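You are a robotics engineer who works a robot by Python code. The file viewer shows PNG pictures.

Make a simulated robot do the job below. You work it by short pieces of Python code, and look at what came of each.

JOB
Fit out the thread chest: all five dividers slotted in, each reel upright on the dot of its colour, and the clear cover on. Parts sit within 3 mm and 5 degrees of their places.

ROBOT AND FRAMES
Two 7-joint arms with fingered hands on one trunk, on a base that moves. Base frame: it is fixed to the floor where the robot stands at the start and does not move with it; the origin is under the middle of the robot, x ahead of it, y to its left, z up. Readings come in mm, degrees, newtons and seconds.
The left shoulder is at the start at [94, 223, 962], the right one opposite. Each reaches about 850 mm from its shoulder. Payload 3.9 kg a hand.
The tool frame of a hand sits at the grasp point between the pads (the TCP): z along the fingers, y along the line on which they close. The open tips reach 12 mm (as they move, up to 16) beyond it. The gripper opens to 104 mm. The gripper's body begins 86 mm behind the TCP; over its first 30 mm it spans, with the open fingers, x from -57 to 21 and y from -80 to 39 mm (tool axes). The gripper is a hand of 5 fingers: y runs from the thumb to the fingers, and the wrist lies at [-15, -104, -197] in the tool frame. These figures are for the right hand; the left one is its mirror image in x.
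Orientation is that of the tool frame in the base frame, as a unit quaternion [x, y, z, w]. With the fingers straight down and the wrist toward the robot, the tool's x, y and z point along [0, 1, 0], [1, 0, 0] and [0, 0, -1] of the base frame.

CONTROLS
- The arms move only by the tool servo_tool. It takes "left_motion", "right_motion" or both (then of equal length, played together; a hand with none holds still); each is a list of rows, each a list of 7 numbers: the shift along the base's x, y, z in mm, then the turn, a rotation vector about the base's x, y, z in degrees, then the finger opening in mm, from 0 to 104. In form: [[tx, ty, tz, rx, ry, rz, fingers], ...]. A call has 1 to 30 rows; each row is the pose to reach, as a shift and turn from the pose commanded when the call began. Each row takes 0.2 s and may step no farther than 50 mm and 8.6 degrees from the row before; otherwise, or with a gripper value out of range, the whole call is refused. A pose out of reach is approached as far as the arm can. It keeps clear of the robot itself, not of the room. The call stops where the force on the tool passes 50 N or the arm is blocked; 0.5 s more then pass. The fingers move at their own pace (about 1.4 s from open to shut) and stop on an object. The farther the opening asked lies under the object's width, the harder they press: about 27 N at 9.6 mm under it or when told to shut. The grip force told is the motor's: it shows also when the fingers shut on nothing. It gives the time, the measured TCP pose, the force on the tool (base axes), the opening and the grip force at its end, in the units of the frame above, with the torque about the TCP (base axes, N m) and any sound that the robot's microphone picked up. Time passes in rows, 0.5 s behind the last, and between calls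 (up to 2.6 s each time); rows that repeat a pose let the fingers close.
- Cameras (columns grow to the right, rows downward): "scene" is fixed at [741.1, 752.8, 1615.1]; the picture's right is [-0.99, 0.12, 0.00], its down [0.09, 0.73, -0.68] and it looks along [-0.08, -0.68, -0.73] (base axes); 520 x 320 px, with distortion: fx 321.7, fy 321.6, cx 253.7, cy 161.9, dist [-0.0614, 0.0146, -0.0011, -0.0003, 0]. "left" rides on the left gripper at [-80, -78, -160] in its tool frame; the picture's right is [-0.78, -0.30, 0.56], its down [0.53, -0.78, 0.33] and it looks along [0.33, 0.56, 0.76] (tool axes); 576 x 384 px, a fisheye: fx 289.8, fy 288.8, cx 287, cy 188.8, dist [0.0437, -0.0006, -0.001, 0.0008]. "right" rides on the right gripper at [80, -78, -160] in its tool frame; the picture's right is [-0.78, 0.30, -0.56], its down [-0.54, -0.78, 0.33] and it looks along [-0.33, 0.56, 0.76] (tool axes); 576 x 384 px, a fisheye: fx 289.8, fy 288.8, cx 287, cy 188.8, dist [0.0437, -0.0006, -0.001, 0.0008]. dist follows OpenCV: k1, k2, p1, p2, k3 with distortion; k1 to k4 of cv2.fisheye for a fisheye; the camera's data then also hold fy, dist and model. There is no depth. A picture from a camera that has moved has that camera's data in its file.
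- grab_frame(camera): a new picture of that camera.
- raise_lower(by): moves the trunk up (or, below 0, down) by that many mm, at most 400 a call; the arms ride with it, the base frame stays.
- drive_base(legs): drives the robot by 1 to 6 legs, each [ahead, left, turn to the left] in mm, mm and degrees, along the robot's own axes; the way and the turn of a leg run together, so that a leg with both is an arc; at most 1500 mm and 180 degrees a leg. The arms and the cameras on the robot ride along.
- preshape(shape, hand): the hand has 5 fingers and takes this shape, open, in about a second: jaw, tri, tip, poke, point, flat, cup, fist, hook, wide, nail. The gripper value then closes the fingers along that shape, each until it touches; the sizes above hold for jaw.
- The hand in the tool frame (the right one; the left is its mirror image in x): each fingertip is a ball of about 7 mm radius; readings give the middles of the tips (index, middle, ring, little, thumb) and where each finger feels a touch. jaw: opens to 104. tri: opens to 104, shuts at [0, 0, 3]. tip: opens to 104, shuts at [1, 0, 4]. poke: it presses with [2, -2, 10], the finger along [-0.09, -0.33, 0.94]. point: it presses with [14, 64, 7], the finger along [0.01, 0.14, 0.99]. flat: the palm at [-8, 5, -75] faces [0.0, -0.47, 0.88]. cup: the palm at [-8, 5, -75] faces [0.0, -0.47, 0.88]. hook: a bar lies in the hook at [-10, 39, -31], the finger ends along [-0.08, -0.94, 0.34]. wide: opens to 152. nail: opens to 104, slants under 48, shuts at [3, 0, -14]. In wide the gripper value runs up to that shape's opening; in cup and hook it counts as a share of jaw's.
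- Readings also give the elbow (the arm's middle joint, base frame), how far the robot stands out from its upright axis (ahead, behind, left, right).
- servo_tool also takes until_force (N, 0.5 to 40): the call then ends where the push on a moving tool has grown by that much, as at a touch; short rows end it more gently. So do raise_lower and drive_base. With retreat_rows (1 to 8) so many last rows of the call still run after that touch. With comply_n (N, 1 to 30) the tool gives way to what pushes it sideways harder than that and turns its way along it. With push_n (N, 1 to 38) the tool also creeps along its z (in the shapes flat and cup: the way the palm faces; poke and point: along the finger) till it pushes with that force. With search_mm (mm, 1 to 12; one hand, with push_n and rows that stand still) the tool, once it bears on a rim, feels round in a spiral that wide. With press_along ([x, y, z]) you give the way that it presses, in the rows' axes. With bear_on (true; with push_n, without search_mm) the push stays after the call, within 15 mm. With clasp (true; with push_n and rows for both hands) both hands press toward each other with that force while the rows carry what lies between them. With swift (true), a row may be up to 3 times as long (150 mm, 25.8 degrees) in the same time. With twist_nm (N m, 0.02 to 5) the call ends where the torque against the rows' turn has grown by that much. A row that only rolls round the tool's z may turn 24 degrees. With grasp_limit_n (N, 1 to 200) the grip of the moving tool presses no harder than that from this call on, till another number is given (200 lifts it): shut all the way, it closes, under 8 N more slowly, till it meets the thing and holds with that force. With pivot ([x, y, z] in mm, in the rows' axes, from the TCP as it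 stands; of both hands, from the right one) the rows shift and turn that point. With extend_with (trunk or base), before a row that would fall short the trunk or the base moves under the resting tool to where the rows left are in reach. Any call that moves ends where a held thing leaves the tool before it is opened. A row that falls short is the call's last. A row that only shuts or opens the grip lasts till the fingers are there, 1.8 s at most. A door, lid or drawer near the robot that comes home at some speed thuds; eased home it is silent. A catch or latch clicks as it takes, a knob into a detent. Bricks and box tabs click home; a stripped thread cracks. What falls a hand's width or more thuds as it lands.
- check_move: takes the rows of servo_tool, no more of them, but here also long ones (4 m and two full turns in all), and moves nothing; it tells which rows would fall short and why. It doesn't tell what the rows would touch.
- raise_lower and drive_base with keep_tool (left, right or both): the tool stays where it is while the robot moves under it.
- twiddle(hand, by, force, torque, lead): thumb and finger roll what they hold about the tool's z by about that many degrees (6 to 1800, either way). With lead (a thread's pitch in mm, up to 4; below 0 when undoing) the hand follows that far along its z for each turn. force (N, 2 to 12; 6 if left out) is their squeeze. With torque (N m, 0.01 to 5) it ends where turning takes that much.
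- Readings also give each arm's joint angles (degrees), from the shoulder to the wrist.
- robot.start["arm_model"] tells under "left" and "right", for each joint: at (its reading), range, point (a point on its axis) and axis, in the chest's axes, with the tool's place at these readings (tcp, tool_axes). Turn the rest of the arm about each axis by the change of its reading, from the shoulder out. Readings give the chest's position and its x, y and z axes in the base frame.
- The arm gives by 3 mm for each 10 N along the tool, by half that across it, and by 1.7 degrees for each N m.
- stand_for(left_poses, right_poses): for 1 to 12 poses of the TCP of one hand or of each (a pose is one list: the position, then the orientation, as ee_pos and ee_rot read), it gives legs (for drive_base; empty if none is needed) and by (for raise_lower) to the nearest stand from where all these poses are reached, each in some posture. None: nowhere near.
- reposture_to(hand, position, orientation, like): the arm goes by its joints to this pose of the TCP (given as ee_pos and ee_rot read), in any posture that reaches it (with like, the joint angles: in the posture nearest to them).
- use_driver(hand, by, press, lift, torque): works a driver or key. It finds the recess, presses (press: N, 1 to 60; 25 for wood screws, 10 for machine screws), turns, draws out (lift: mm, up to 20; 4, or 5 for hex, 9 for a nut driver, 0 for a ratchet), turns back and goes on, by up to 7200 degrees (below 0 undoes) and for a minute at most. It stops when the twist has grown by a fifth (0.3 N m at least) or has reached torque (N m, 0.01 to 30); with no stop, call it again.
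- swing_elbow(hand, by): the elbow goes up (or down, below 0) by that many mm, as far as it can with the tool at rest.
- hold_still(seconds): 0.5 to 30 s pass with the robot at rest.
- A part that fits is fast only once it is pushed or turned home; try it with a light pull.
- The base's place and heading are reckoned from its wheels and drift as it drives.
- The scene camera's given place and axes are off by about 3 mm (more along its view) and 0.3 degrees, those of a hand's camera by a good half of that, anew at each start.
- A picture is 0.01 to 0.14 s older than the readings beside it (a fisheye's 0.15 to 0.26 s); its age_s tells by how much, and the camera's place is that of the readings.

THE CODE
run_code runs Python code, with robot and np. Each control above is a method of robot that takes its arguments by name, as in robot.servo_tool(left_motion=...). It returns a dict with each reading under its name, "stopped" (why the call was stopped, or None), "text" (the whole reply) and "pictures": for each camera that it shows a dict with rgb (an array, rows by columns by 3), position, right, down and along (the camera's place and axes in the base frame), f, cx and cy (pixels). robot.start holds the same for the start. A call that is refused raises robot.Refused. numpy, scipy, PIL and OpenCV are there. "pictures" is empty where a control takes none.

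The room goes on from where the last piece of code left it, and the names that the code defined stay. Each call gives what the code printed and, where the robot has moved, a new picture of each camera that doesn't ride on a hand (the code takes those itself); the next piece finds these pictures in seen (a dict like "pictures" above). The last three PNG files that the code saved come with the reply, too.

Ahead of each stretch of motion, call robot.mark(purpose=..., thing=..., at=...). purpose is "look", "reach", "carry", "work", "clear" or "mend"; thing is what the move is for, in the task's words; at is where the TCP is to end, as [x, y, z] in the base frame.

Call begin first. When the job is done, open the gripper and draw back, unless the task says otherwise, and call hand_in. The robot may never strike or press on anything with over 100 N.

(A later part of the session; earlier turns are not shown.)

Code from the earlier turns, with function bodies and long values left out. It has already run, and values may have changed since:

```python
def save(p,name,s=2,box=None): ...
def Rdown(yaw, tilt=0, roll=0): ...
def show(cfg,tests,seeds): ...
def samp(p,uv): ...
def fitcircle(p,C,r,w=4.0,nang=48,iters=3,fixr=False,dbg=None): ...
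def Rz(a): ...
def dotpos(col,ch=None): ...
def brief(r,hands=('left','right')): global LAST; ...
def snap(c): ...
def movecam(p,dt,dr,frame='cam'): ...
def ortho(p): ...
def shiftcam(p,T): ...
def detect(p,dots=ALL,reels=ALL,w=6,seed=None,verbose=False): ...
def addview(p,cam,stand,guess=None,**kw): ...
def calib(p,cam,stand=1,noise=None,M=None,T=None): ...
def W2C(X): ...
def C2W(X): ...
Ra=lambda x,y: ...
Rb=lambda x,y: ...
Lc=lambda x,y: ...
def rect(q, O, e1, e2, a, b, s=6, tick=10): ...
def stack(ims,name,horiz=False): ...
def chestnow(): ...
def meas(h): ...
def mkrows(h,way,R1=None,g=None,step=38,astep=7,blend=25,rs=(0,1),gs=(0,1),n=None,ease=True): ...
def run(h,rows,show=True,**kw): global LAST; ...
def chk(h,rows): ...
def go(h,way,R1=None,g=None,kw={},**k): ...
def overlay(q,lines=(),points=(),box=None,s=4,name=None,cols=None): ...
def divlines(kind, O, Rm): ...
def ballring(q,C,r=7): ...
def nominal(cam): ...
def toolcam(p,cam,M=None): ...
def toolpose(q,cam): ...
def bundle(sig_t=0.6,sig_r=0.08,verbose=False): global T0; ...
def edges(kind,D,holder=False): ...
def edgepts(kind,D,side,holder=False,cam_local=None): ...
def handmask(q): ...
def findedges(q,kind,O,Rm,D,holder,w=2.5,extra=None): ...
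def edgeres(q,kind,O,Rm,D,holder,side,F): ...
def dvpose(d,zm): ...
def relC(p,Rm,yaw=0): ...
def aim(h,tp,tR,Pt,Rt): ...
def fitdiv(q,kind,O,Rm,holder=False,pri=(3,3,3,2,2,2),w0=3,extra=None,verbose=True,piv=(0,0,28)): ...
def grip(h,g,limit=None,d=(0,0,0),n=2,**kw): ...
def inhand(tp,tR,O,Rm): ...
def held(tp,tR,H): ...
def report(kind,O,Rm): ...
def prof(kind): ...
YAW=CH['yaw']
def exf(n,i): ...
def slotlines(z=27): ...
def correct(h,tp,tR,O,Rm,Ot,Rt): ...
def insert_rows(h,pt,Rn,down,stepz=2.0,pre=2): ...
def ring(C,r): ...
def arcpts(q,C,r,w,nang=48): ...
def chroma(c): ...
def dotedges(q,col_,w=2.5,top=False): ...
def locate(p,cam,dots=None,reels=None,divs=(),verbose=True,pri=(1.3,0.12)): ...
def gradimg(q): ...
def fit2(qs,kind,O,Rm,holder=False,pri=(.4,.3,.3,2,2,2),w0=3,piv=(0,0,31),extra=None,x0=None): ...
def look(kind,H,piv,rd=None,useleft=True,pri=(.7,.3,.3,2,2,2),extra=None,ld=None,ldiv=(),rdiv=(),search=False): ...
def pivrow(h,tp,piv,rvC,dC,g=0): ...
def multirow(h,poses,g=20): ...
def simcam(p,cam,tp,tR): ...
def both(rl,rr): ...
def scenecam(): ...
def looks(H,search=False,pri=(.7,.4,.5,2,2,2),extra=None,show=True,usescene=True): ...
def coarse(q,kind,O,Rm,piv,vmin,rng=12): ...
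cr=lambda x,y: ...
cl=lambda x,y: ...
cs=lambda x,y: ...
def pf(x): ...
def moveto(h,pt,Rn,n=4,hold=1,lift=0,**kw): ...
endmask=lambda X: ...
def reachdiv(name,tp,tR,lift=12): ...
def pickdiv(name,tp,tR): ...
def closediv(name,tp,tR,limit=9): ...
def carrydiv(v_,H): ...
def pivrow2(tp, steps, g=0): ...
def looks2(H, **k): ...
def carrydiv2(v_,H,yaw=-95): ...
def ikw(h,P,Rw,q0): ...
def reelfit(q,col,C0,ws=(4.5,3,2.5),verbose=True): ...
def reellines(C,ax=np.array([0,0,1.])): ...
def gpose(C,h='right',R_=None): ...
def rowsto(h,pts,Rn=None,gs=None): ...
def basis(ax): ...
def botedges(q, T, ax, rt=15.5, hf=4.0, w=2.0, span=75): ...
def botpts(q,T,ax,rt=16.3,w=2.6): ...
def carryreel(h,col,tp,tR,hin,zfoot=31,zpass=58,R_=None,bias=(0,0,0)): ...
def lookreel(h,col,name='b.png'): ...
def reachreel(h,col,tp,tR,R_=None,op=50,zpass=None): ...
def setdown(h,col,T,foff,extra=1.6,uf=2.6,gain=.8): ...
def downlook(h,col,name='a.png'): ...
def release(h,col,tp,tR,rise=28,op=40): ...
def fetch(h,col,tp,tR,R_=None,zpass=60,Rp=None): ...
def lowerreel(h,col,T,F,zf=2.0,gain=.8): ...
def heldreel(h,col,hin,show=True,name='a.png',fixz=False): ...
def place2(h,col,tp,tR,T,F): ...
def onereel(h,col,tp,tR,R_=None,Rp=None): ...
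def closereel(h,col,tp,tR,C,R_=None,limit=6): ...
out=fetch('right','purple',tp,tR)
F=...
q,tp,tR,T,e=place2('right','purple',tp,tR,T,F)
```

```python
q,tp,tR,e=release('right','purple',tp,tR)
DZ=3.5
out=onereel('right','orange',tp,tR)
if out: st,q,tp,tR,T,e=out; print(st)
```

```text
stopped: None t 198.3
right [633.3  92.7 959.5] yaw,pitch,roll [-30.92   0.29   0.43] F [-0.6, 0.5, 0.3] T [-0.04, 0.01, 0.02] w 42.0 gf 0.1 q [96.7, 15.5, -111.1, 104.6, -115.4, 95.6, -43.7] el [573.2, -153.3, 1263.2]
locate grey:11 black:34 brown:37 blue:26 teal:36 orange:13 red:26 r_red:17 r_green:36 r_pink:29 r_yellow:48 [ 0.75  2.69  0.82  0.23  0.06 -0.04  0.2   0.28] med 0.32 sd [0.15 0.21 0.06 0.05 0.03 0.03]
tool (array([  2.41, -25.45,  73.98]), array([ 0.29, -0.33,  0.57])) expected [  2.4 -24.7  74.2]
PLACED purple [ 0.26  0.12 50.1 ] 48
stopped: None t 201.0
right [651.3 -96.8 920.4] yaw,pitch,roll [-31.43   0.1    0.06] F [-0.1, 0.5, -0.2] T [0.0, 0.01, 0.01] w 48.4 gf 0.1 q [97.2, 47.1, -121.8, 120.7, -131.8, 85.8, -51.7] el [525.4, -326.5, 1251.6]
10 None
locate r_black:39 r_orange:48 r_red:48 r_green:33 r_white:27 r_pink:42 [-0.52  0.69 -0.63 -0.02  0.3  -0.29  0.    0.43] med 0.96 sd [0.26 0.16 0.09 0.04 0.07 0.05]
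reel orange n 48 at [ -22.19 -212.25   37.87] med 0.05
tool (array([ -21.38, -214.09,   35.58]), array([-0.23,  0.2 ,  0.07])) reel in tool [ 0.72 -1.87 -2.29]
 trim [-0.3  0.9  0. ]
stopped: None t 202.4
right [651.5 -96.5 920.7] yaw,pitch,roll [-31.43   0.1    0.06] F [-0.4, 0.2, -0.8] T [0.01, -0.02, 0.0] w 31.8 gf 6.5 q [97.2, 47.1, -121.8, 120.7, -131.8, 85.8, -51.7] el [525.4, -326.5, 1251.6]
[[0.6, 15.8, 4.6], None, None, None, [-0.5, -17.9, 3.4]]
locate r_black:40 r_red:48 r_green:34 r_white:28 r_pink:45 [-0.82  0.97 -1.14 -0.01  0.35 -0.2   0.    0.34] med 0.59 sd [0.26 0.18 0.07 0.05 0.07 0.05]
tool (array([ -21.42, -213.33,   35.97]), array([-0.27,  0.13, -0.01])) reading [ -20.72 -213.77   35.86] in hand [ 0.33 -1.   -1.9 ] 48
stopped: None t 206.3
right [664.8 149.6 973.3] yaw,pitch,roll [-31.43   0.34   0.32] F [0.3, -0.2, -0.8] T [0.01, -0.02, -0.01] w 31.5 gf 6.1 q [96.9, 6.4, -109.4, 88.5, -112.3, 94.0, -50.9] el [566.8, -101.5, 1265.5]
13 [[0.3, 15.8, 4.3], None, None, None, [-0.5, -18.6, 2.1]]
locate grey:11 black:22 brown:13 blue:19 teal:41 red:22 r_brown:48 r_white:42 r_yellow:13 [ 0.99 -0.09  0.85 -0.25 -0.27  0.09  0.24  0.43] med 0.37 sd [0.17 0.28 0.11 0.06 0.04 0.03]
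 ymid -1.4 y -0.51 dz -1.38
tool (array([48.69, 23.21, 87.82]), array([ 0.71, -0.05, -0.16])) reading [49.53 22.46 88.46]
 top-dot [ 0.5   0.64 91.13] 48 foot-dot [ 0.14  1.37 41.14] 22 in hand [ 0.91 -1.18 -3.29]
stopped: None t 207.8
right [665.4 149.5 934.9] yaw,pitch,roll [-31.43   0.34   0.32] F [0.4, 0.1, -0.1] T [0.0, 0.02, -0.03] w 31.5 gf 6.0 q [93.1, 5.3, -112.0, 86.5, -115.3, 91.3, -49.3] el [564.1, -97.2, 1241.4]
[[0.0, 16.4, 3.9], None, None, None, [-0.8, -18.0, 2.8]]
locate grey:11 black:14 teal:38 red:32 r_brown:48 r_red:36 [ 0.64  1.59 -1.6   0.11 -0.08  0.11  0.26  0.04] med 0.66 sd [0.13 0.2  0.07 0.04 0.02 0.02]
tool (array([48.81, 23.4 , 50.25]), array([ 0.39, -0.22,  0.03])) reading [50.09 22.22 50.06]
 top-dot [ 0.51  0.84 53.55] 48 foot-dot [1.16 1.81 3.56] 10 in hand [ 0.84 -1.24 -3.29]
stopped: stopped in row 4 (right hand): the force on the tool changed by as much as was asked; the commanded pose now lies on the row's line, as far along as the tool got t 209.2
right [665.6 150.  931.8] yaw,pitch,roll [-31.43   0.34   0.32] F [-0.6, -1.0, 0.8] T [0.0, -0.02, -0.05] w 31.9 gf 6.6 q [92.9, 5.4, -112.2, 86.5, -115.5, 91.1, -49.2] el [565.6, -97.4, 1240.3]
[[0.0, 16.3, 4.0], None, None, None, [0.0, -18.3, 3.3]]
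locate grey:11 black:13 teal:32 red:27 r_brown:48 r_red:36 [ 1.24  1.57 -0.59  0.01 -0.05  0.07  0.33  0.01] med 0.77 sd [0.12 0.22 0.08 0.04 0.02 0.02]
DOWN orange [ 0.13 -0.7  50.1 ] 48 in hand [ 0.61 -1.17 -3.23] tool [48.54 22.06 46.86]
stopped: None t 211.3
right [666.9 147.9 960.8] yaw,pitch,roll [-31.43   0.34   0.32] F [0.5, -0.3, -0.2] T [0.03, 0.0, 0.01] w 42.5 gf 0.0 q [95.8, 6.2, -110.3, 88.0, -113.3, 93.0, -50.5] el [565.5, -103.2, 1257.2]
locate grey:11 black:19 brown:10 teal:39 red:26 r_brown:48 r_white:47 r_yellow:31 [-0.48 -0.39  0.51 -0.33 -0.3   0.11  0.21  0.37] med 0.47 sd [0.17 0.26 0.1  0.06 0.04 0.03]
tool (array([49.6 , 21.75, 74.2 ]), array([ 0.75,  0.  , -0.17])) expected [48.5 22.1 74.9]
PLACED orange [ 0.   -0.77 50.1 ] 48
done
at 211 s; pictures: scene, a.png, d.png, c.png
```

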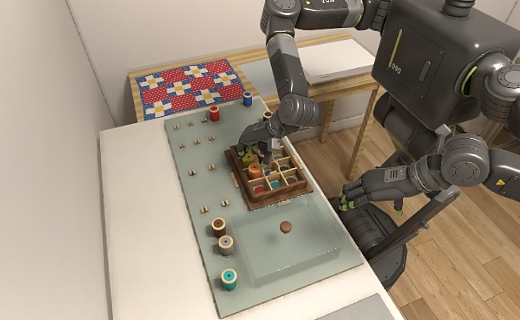

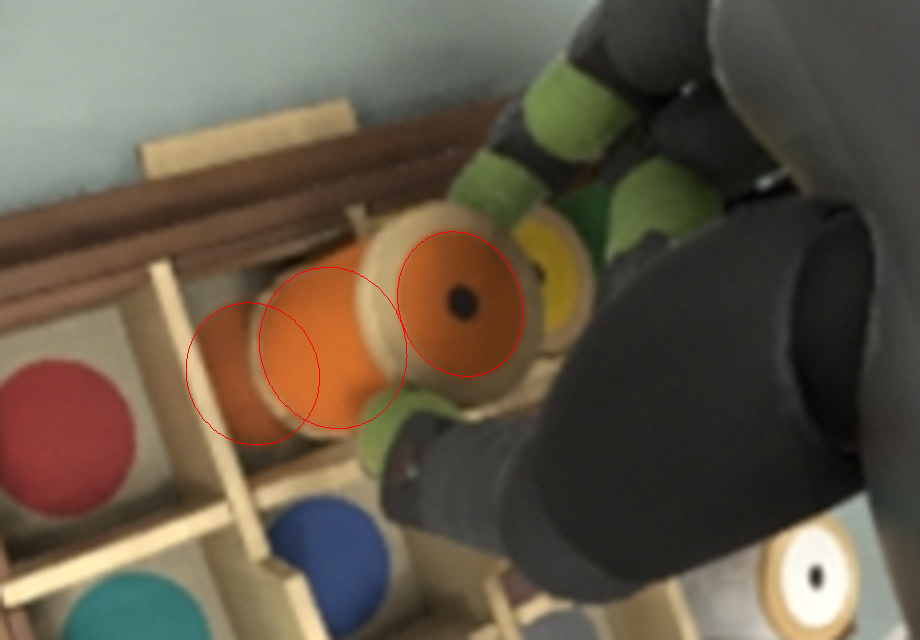

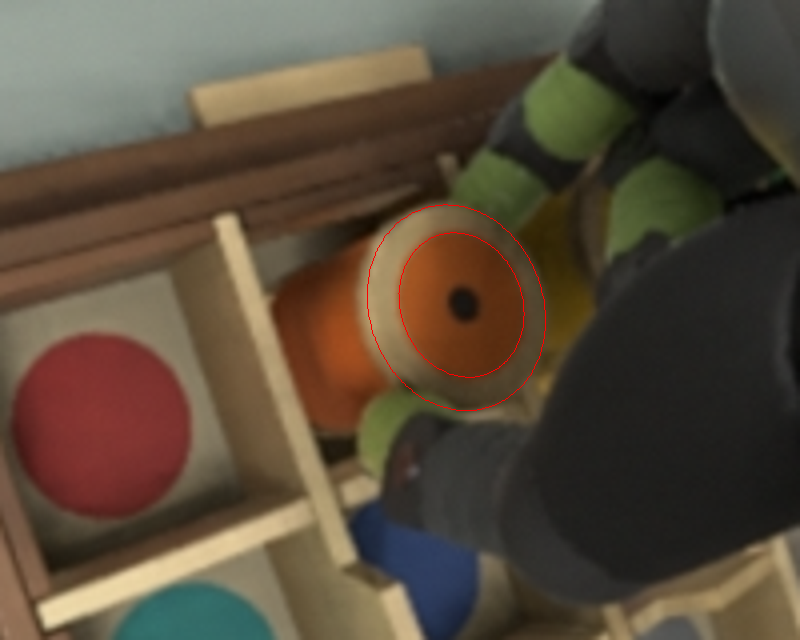

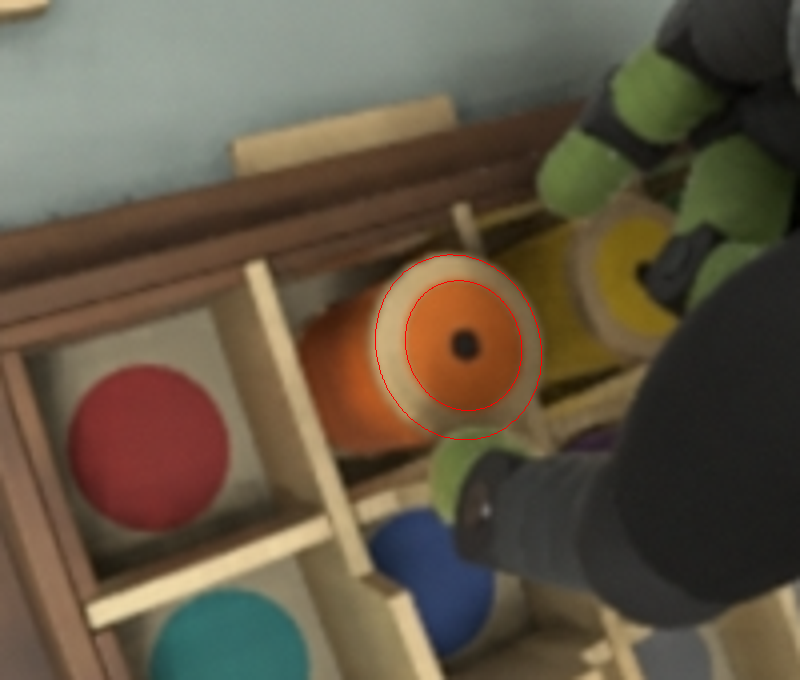

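```python
DZ=4.0
out=onereel('right','blue',tp,tR)
if out: st,q,tp,tR,T,e=out; print(st)
```

```text
stopped: None t 215.3
right [ 645.6 -222.3  920.1] yaw,pitch,roll [-31.43  -0.3   -0.17] F [1.0, 0.4, 0.1] T [0.03, 0.03, -0.02] w 49.5 gf 0.1 q [98.3, 72.3, -123.5, 125.4, -141.2, 78.5, -68.5] el [430.1, -431.0, 1239.6]
15 None
locate r_black:32 r_blue:48 r_red:48 [ 0.62  1.73  1.54  0.03  0.15 -0.07  0.    0.28] med 0.2 sd [0.44 0.27 0.14 0.08 0.14 0.03]
reel blue n 48 at [ -58.03 -334.67   37.87] med 0.05
tool (array([ -57.43, -336.86,   34.16]), array([-0.56, -0.02,  0.08])) reel in tool [ 1.11 -1.94 -3.73]
 trim [-0.2  1.2 -0.2]
stopped: None t 217.1
right [ 645.5 -222.4  919.9] yaw,pitch,roll [-31.43  -0.24  -0.27] F [0.0, -1.0, 1.2] T [-0.02, -0.01, 0.03] w 29.2 gf 5.8 q [98.3, 72.3, -123.5, 125.4, -141.2, 78.5, -68.5] el [430.1, -431.0, 1239.6]
[[1.3, 17.2, 4.6], None, None, None, [-1.0, -17.5, 3.5]]
locate r_black:30 r_red:48 [-0.13  0.44  0.78  0.02  0.   -0.03  0.    0.27] med 0.13 sd [0.31 0.38 0.19 0.08 0.11 0.08]
tool (array([ -56.03, -335.65,   34.29]), array([-0.43, -0.04,  0.09])) reading [ -55.87 -334.82   35.06] in hand [-1.29 -0.66 -3.57] 48
stopped: None t 221.3
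right [616.2 139.5 973.4] yaw,pitch,roll [-31.59   0.09   0.31] F [0.9, -0.5, -0.1] T [0.02, -0.02, 0.03] w 29.2 gf 6.2 q [97.0, 7.4, -108.2, 98.7, -111.7, 98.7, -42.8] el [569.2, -102.6, 1264.9]
16 [[1.2, 16.8, 4.2], None, None, None, [0.1, -17.5, 3.3]]
locate black:30 brown:38 teal:41 red:11 r_brown:48 r_red:19 r_green:8 r_yellow:36 r_purple:23 r_orange:48 [-1.2   0.93 -0.13 -0.03  0.12  0.13  0.26  0.32] med 0.61 sd [0.11 0.19 0.07 0.04 0.03 0.02]
 ymid -1.2 y -0.54 dz -1.02
tool (array([ 0.28, 26.2 , 87.78]), array([ 0.1 , -0.3 , -0.07])) reading [-0.08 23.96 88.56]
 top-dot [-0.79  2.61 92.37] 48 foot-dot [-1.27  3.35 42.38] 31 in hand [-0.45 -1.04 -4.59]
stopped: None t 222.9
right [617.7 138.3 933.1] yaw,pitch,roll [-31.59   0.09   0.31] F [-0.1, 0.6, 0.2] T [0.03, 0.02, 0.01] w 29.2 gf 6.2 q [93.1, 6.7, -111.5, 97.0, -115.4, 95.8, -41.2] el [569.3, -101.5, 1242.7]
[[1.7, 17.4, 3.7], None, None, None, [-0.4, -17.3, 2.8]]
locate black:18 brown:35 teal:36 red:20 r_brown:48 r_red:29 r_green:9 r_yellow:28 r_orange:48 [ 0.24 -0.18 -0.67 -0.18 -0.02  0.01  0.32  0.3 ] med 0.54 sd [0.06 0.16 0.06 0.03 0.01 0.02]
tool (array([ 0.3 , 22.58, 48.61]), array([ 0.28, -0.16, -0.07])) reading [ 1.1  22.44 48.26]
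 top-dot [-0.76 -1.02 53.2 ] 48 foot-dot [-1.46 -1.46  3.21] 11 in hand [-0.45 -1.04 -4.59]
stopped: stopped in row 4 (right hand): the force on the tool changed by as much as was asked; the commanded pose now lies on the row's line, as far along as the tool got t 224.1
right [619.7 139.7 931.7] yaw,pitch,roll [-31.59   0.09   0.31] F [-1.3, 0.6, 0.1] T [0.02, -0.01, 0.0] w 29.3 gf 6.2 q [93.0, 6.4, -111.5, 96.6, -115.4, 95.7, -41.4] el [564.9, -99.8, 1240.1]
[[-0.6, 17.4, 3.8], None, None, None, [-0.8, -18.0, 3.2]]
locate black:18 brown:37 teal:35 red:20 r_brown:48 r_red:24 r_yellow:27 r_orange:48 [ 1.65  0.39 -0.02 -0.1   0.    0.12  0.32  0.27] med 0.53 sd [0.06 0.16 0.06 0.03 0.01 0.02]
DOWN blue [-0.38 -0.92 50.1 ] 48 in hand [-1.09 -0.8  -3.69] tool [ 0.96 23.31 46.41]
stopped: None t 226.1
right [618.2 138.  958.5] yaw,pitch,roll [-31.59  -0.07   0.36] F [-0.6, 0.7, -0.2] T [0.0, 0.0, -0.01] w 40.0 gf 0.1 q [95.7, 7.3, -109.5, 98.2, -113.0, 97.5, -42.3] el [565.6, -105.2, 1254.8]
locate black:18 brown:38 teal:33 red:8 r_brown:48 r_red:26 r_yellow:30 r_purple:25 r_orange:48 [-1.39  0.13  1.82 -0.18 -0.08  0.21  0.27  0.26] med 0.46 sd [0.07 0.18 0.06 0.04 0.01 0.02]
tool (array([ 0.9, 23.3, 70.9]), array([ 0.39, -0.24, -0.1 ])) expected [ 1.  23.3 74.4]
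PLACED blue [-0.85 -0.72 50.1 ] 48
done
at 226 s; pictures: scene, a.png, d.png, c.png
```

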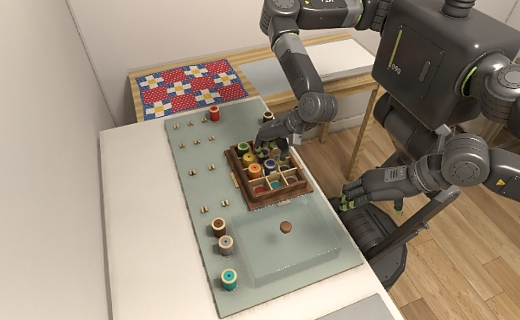

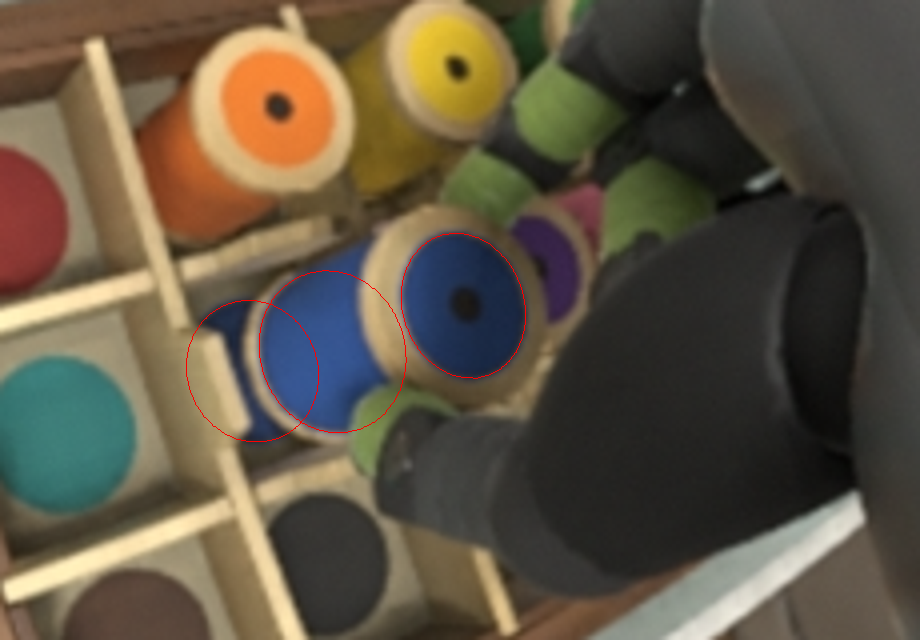

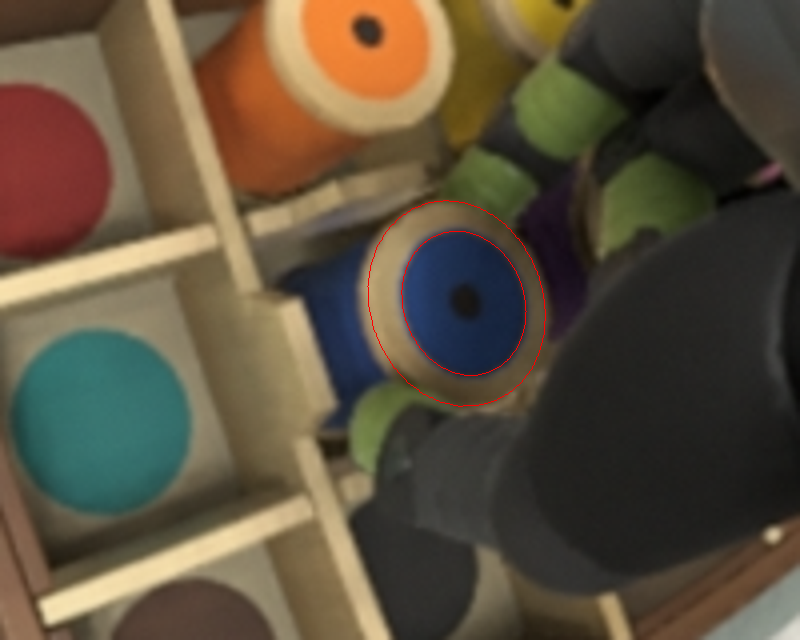

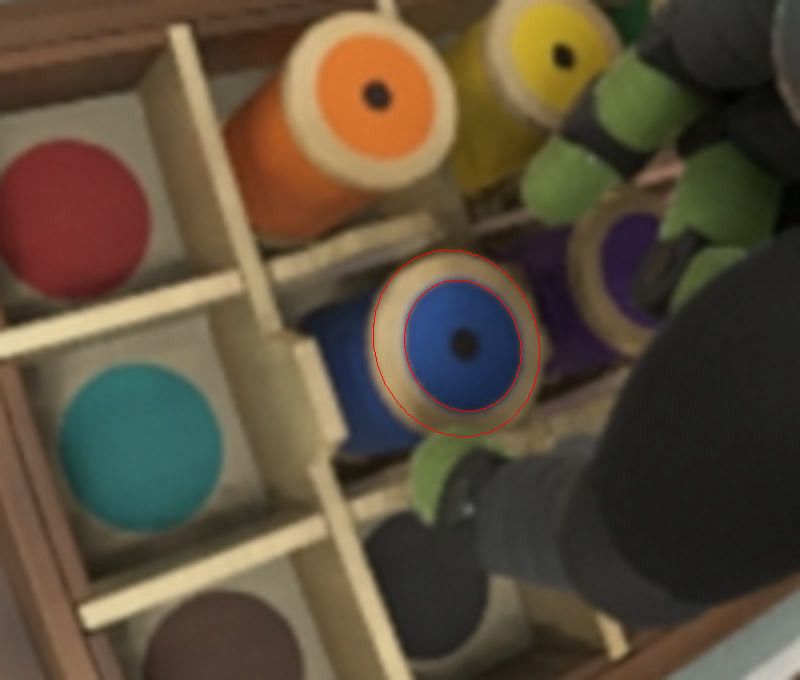

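```python
out=onereel('right','black',tp,tR,R_=Rdown(YAW-52),Rp=Rdown(YAW-50))
if out: st,q,tp,tR,T,e=out; print(st)
```

```text
stopped: None t 228.5
right [588.7 -99.4 919.5] yaw,pitch,roll [-38.2   -0.11  -0.31] F [0.2, 0.3, -0.8] T [0.02, -0.01, -0.02] w 48.6 gf 0.1 q [96.2, 45.4, -123.1, 130.7, -129.6, 95.2, -36.5] el [529.9, -318.1, 1245.5]
11 None
locate r_black:48 r_red:48 r_green:32 r_white:48 r_pink:36 [ 1.55 -1.37 -3.8  -0.17  0.41 -0.43  0.    0.34] med 0.67 sd [0.2  0.17 0.11 0.04 0.06 0.04]
reel black n 48 at [ -85.04 -199.94   37.87] med 0.05
tool (array([ -83.89, -202.14,   36.92]), array([-0.61,  0.51, -6.62])) reel in tool [ 0.45 -2.44 -0.95]
 trim [-0.7  1.   0.4]
stopped: None t 230.8
right [ 590.7 -100.2  919.1] yaw,pitch,roll [-38.2   -0.11  -0.31] F [0.2, -0.4, 0.1] T [0.0, -0.01, -0.01] w 30.8 gf 6.5 q [96.1, 45.3, -123.0, 130.4, -129.6, 95.2, -36.5] el [531.8, -316.4, 1244.9]
[[0.1, 16.2, 3.9], None, None, None, [-0.4, -18.6, 2.3]]
locate r_red:48 r_green:30 r_white:48 r_pink:36 [ 0.31  0.73 -0.17  0.09  0.25  0.14  0.    0.33] med 0.46 sd [0.2  0.4  0.22 0.09 0.06 0.11]
tool (array([ -83.43, -201.65,   32.68]), array([-0.55, -0.05, -6.85])) reading [ -80.71 -203.21   34.26] in hand [ 1.01 -1.7  -5.21] 48
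stopped: None t 233.6
right [573.  127.7 971.8] yaw,pitch,roll [-36.77   0.46   0.1 ] F [-0.5, 0.4, -0.9] T [0.01, 0.01, -0.01] w 30.8 gf 5.9 q [102.6, 4.5, -112.9, 105.3, -102.5, 97.3, -29.7] el [561.3, -87.4, 1289.7]
12 [[0.2, 16.1, 3.8], None, None, None, [0.0, -18.1, 2.9]]
locate black:13 brown:35 teal:34 red:10 r_brown:48 r_red:26 r_green:48 r_pink:27 r_yellow:48 r_purple:48 r_orange:48 r_blue:48 [0.86 2.63 0.37 0.11 0.04 0.14 0.22 0.21] med 0.53 sd [0.09 0.17 0.1  0.04 0.02 0.02]
 ymid -1.9 y -1.43 dz -0.72
tool (array([-46.55,  23.12,  86.52]), array([ 0.44, -0.06, -5.21])) reading [-44.84  22.54  86.96]
 top-dot [ 1.35  1.32 92.47] 48 foot-dot [ 0.64  1.96 42.48] 31 in hand [ 1.36 -1.78 -5.93]
stopped: None t 235.8
right [571.3 125.2 934.7] yaw,pitch,roll [-36.77   0.56   0.15] F [0.9, 0.7, -0.4] T [0.01, 0.01, 0.01] w 30.8 gf 6.0 q [98.6, 3.6, -116.3, 104.3, -106.4, 95.0, -27.5] el [562.5, -87.9, 1269.4]
[[0.2, 16.3, 3.9], None, None, None, [-0.3, -18.1, 2.8]]
locate brown:35 teal:29 red:22 r_brown:20 r_red:25 r_green:48 r_pink:27 r_yellow:48 r_purple:43 r_orange:48 r_blue:48 [ 0.13  2.32 -0.64  0.23 -0.05  0.1   0.26  0.25] med 0.54 sd [0.08 0.13 0.09 0.03 0.02 0.02]
tool (array([-48.49,  21.76,  47.28]), array([ 0.44, -0.11, -5.16])) reading [-47.08  20.51  49.86]
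 top-dot [-0.6  -0.05 53.23] 48 foot-dot [-1.28  0.53  3.24] 9 in hand [ 1.36 -1.78 -5.93]
stopped: stopped in row 4 (right hand): the force on the tool changed by as much as was asked; the commanded pose now lies on the row's line, as far along as the tool got t 237.2
right [572.2 125.4 928.9] yaw,pitch,roll [-36.77   0.46   0.1 ] F [0.2, -0.1, 0.9] T [0.0, -0.05, -0.03] w 31.3 gf 6.3 q [98.2, 3.5, -116.7, 103.9, -106.7, 94.7, -27.5] el [561.4, -84.2, 1266.8]
[[0.4, 15.2, 3.1], None, None, None, [0.1, -19.4, 3.3]]
locate brown:38 teal:31 red:19 r_brown:15 r_red:24 r_green:48 r_pink:26 r_yellow:48 r_purple:43 r_orange:48 r_blue:48 [ 1.6   0.47 -0.9  -0.05 -0.12  0.03  0.28  0.24] med 0.4 sd [0.07 0.13 0.08 0.03 0.02 0.02]
DOWN black [ 0.06 -1.12 50.1 ] 48 in hand [ 1.24 -2.15 -6.  ] tool [-47.52  20.5   44.07]
stopped: None t 239.3
right [571.9 127.2 957.4] yaw,pitch,roll [-36.77   0.56   0.15] F [0.0, 0.4, 0.2] T [0.0, 0.04, 0.03] w 43.3 gf 0.0 q [101.0, 4.3, -114.2, 105.2, -104.1, 96.4, -28.7] el [560.6, -90.9, 1281.5]
locate brown:32 teal:31 red:9 r_brown:48 r_red:25 r_green:48 r_pink:23 r_yellow:48 r_purple:46 r_orange:48 r_blue:48 [ 1.18  3.43 -0.42  0.15 -0.13  0.18  0.33  0.22] med 0.56 sd [0.07 0.18 0.13 0.04 0.02 0.02]
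tool (array([-47.97,  21.84,  71.25]), array([ 0.48, -0.22, -5.2 ])) expected [-47.5  20.5  72.1]
PLACED black [-0.13 -0.49 50.1 ] 48
done
at 239 s; pictures: scene, a.png, d.png, c.png
```

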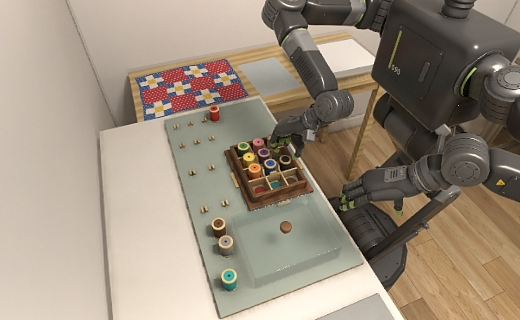

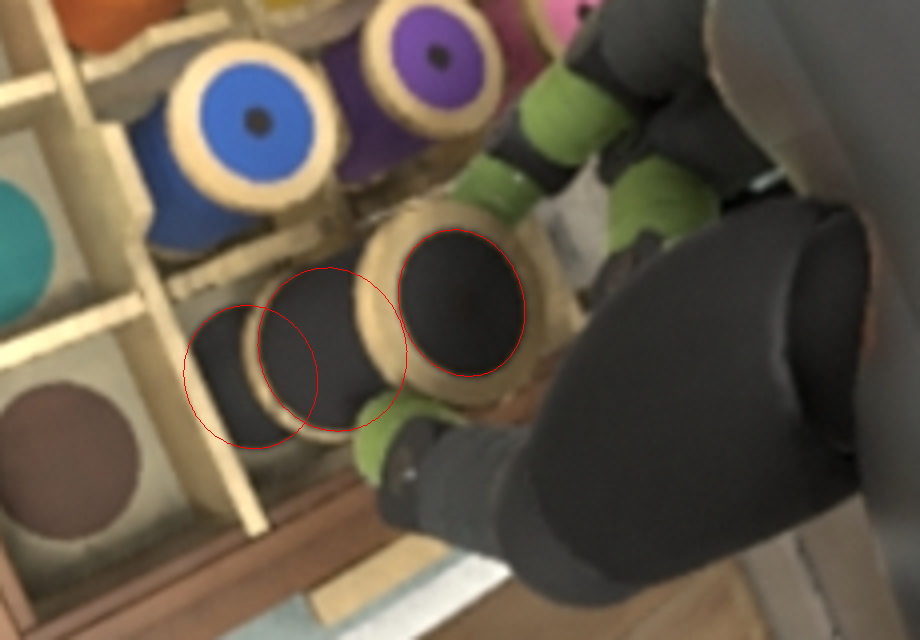

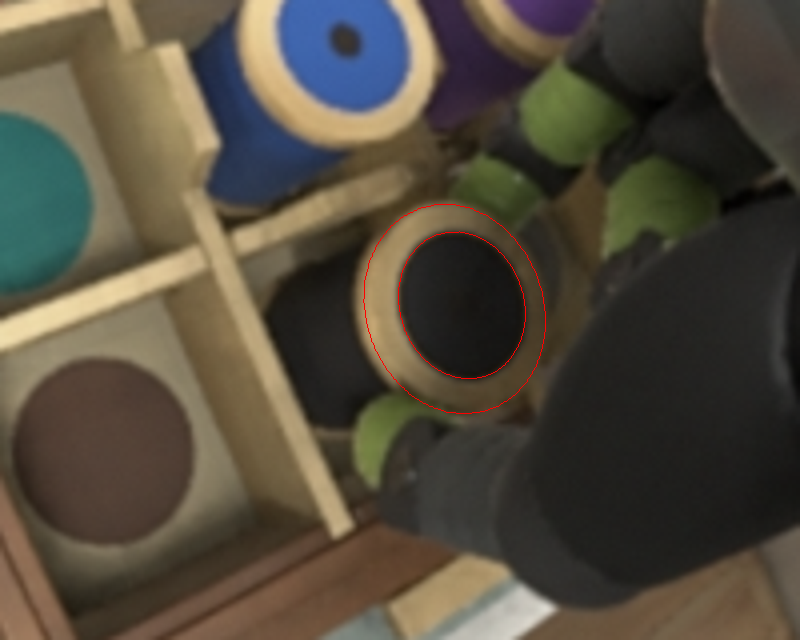

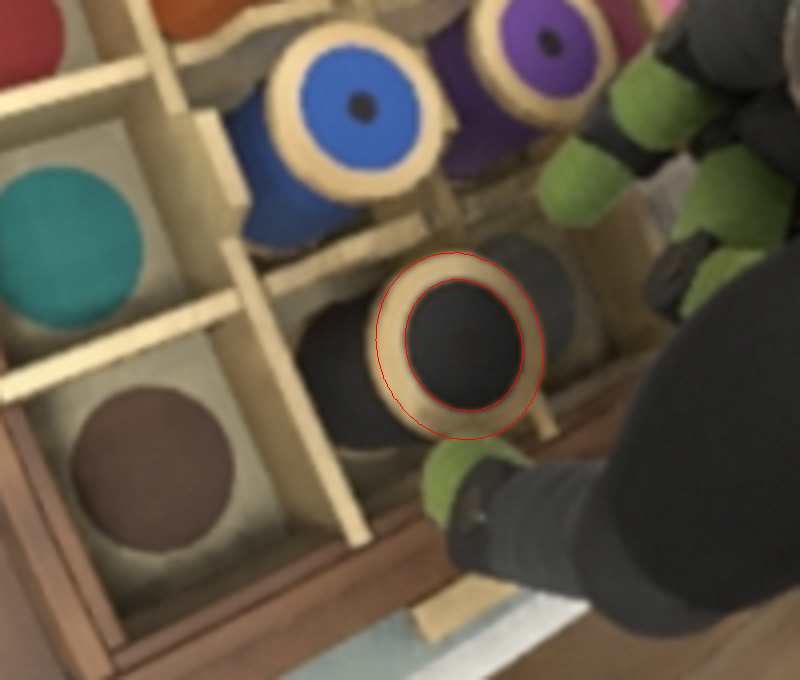

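```python
out=onereel('right','red',tp,tR,R_=Rdown(YAW-45),Rp=Rdown(YAW-42))
if out: st,q,tp,tR,T,e=out; print(st)
```

```text
stopped: None t 243.1
right [ 772.3 -154.9  919.4] yaw,pitch,roll [-31.69   0.57  -0.08] F [0.0, 0.0, 0.5] T [-0.01, -0.02, 0.01] w 49.6 gf 0.1 q [99.1, 48.7, -123.4, 96.6, -126.6, 69.0, -72.1] el [520.9, -333.9, 1254.8]
14 None
locate r_red:48 [ 0.85  1.76  0.39 -0.02  0.01  0.    0.    0.32] med 0.16 sd [0.39 0.5  1.38 0.12 0.12 0.12]
reel red n 48 at [  80.89 -294.82   37.87] med 0.05
tool (array([  82.7 , -299.13,   33.35]), array([ 0.21,  0.31, -0.29])) reel in tool [ 1.74 -4.37 -4.49]
 trim [-1.5  2.6  0.5]
stopped: None t 245.0
right [ 771.4 -150.8  920.3] yaw,pitch,roll [-31.33  -0.14  -0.21] F [-0.5, 0.0, 0.1] T [-0.01, -0.02, 0.01] w 31.0 gf 6.3 q [99.1, 48.2, -123.5, 97.2, -127.4, 69.6, -71.5] el [524.1, -333.6, 1258.5]
[[0.5, 17.1, 3.5], None, None, None, [-1.4, -18.6, 2.6]]
locate  [0. 0. 0. 0. 0. 0. 0. 0.] med None sd [1.3  1.3  1.3  0.12 0.12 0.12]
tool (array([  83.04, -293.78,   34.13]), array([-0.3 , -0.1 ,  0.17])) reading [  83.24 -294.51   35.46] in hand [-1.43 -1.03 -3.73] 48
stopped: None t 249.5
right [653.7 198.2 963.9] yaw,pitch,roll [-28.66   0.41  -0.02] F [1.2, -0.2, -0.3] T [0.0, 0.01, -0.02] w 30.4 gf 5.7 q [94.8, -1.2, -108.1, 80.7, -112.8, 93.8, -53.8] el [553.8, -56.2, 1248.7]
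16 [[-0.3, 17.8, 4.5], None, None, None, [-0.2, -18.1, 3.4]]
locate grey:8 brown:24 teal:26 r_grey:48 r_brown:48 r_orange:20 r_black:48 [ 0.56  0.51 -0.33 -0.31  0.03  0.15  0.19  0.29] med 0.4 sd [0.19 0.24 0.08 0.05 0.04 0.02]
 ymid -2.05 y -1.1 dz -1.48
tool (array([49.78, 73.47, 77.21]), array([0.39, 0.34, 2.67])) reading [50.06 72.31 79.06]
 top-dot [ 0.08  2.22 82.44] 48 foot-dot [ 0.15  2.46 32.44] 31 in hand [-0.6  -1.81 -5.22]
stopped: None t 251.0
right [653.7 196.3 933.2] yaw,pitch,roll [-28.66   0.35   0.08] F [-1.4, 0.2, 0.6] T [-0.03, 0.02, 0.0] w 30.4 gf 6.0 q [92.0, -1.4, -110.3, 80.2, -115.0, 91.6, -52.3] el [554.9, -55.6, 1232.6]
[[-0.5, 16.8, 4.6], None, None, None, [-0.8, -18.4, 3.4]]
locate grey:9 brown:16 teal:16 r_grey:48 r_brown:48 r_black:48 [ 1.05 -1.31 -0.31 -0.2   0.07  0.07  0.18  0.34] med 0.38 sd [0.18 0.29 0.07 0.06 0.04 0.02]
tool (array([49.22, 70.18, 47.46]), array([0.33, 0.26, 2.67])) reading [49.62 70.46 48.36]
 top-dot [-0.48 -1.08 52.69] 48 foot-dot [-0.34 -1.02  2.69] 25 in hand [-0.59 -1.79 -5.22]
stopped: stopped in row 4 (right hand): the force on the tool changed by as much as was asked; the commanded pose now lies on the row's line, as far along as the tool got t 252.2
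right [654.2 196.2 930.6] yaw,pitch,roll [-28.66   0.51   0.04] F [0.5, 0.6, -0.1] T [0.02, -0.04, 0.02] w 30.4 gf 5.9 q [91.9, -1.6, -110.4, 79.7, -115.0, 91.6, -52.4] el [557.6, -55.9, 1231.4]
[[-0.2, 15.6, 3.7], None, None, None, [-0.3, -17.4, 2.6]]
locate grey:10 brown:16 teal:14 r_grey:48 r_brown:48 r_black:48 [ 1.64  0.7  -0.5  -0.23  0.08  0.18  0.18  0.32] med 0.38 sd [0.17 0.28 0.07 0.06 0.04 0.02]
DOWN red [-1.2  -2.37 50.1 ] 48 in hand [-2.28 -0.83 -4.26] tool [48.92 70.79 45.84]
CHECK down
down
at 252 s; pictures: scene, b.png, a.png, d.png
```

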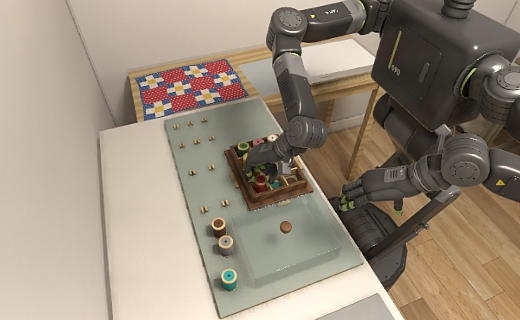

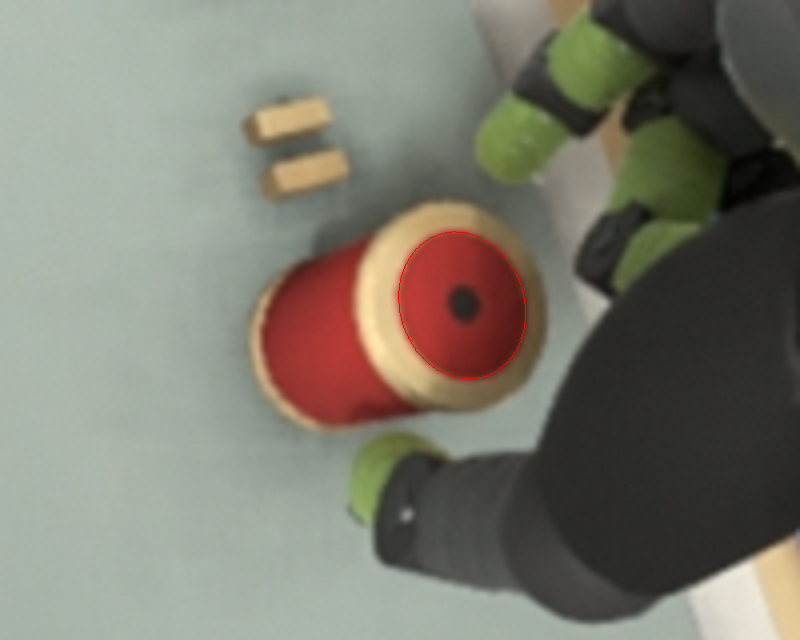

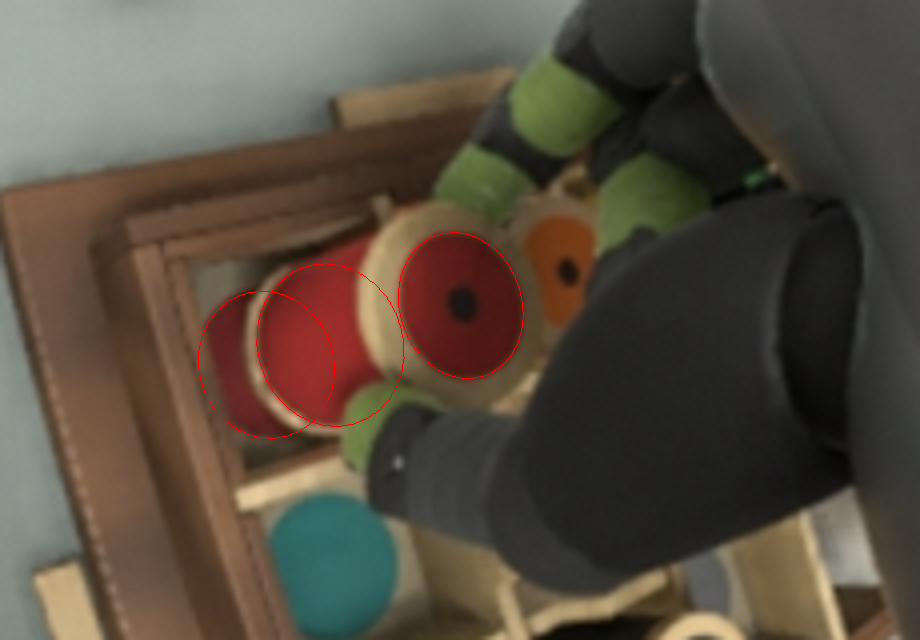

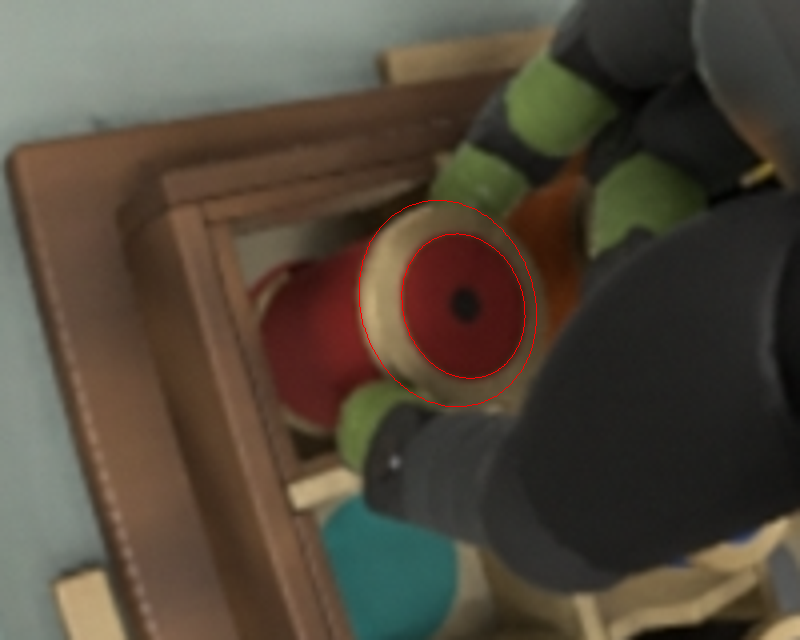

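```python
def reseat(h,col,T,gain=.85):
    d=(dotpos(col)-T)*gain
    robot.mark(purpose='carry',thing=col+' reel',at=(meas(h)[0]+[d[0],d[1],0]).tolist())
    rows=[[float(d[0]*f),float(d[1]*f),z,0,0,0,0] for f,z in((.3,1.6),(1,1.6),(1,0.2),(1,-1.4),(1,-1.4))]
    r=run(h,rows,until_force=2.6); print(r.get(h+'_touch'))
    return downlook(h,col,name='d.png')
q,tp,tR,T,e=reseat('right','red',T)
```

```text
stopped: None t 253.4
right [654.7 197.9 930.4] yaw,pitch,roll [-28.66   0.41  -0.02] F [0.2, -0.3, 1.0] T [0.0, -0.01, -0.01] w 30.4 gf 6.3 q [89.1, -1.1, -107.2, 79.1, -118.4, 93.8, -53.8] el [557.1, -61.5, 1218.4]
[[-0.2, 15.2, 3.8], None, None, None, [-1.5, -19.1, 2.6]]
locate grey:10 brown:15 teal:12 r_grey:48 r_brown:48 r_black:48 [ 0.94  0.88 -0.02 -0.21  0.05  0.11  0.16  0.32] med 0.36 sd [0.17 0.28 0.07 0.06 0.04 0.02]
DOWN red [-0.73 -1.34 50.1 ] 48 in hand [-2.46 -0.72 -4.39] tool [49.43 72.01 45.7 ]
at 253 s; pictures: scene, d.png
```

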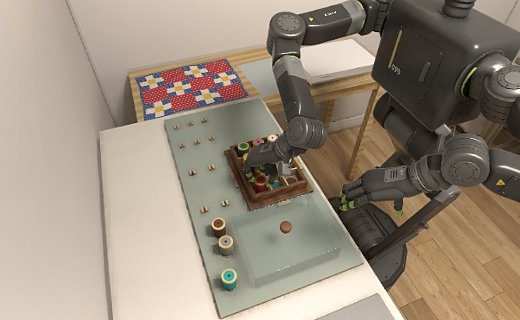

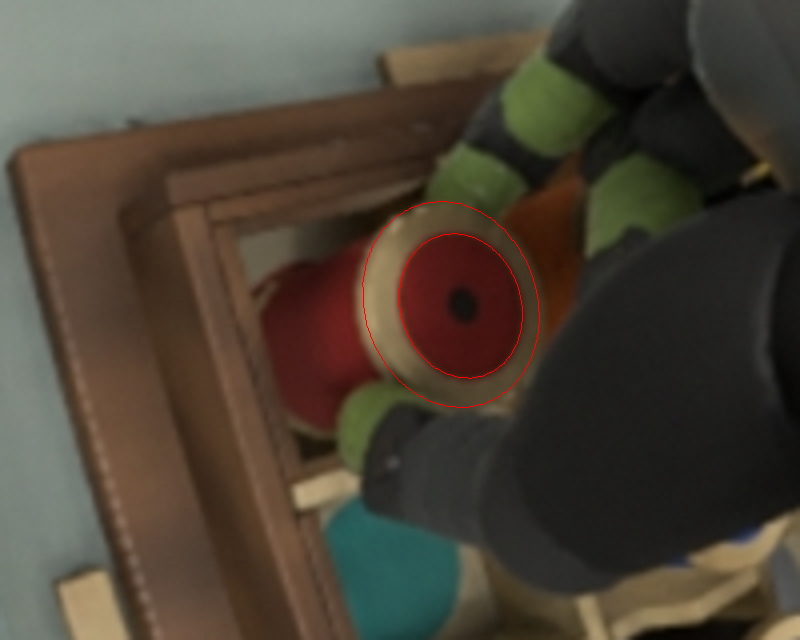

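```python
q,tp,tR,e=release('right','red',tp,tR,rise=30)
QR_red=q
save(q,'r.png',2)
QL0=locate(snap('left'),'left',divs=['P1','P2','Q3'])
save(QL0,'l.png',2)
```

```text
stopped: None t 255.6
right [654.  196.5 960.4] yaw,pitch,roll [-28.66   0.41  -0.02] F [-0.6, -0.5, -0.5] T [-0.03, -0.02, 0.0] w 41.7 gf 0.1 q [92.0, -0.4, -105.3, 80.9, -116.2, 96.0, -54.6] el [556.8, -63.0, 1234.9]
locate brown:23 teal:17 r_grey:48 r_brown:48 r_orange:26 r_black:48 [ 1.79  1.26 -0.06 -0.14  0.14  0.21  0.18  0.31] med 0.35 sd [0.34 0.24 0.13 0.05 0.08 0.02]
tool (array([49.52, 71.79, 74.57]), array([0.31, 0.27, 2.65])) expected [49.4 72.  75.7]
PLACED red [-0.71 -0.95 50.1 ] 48
locate grey:10 brown:17 r_grey:19 r_brown:48 r_green:24 r_yellow:32 r_purple:48 r_orange:38 r_blue:48 r_black:48 r_red:16 [ 0.89  0.12 -2.41 -0.09 -0.1   0.04  0.42  0.15] med 0.43 sd [0.39 0.23 0.16 0.03 0.04 0.02]
at 256 s; pictures: scene, c.png, r.png, l.png
```

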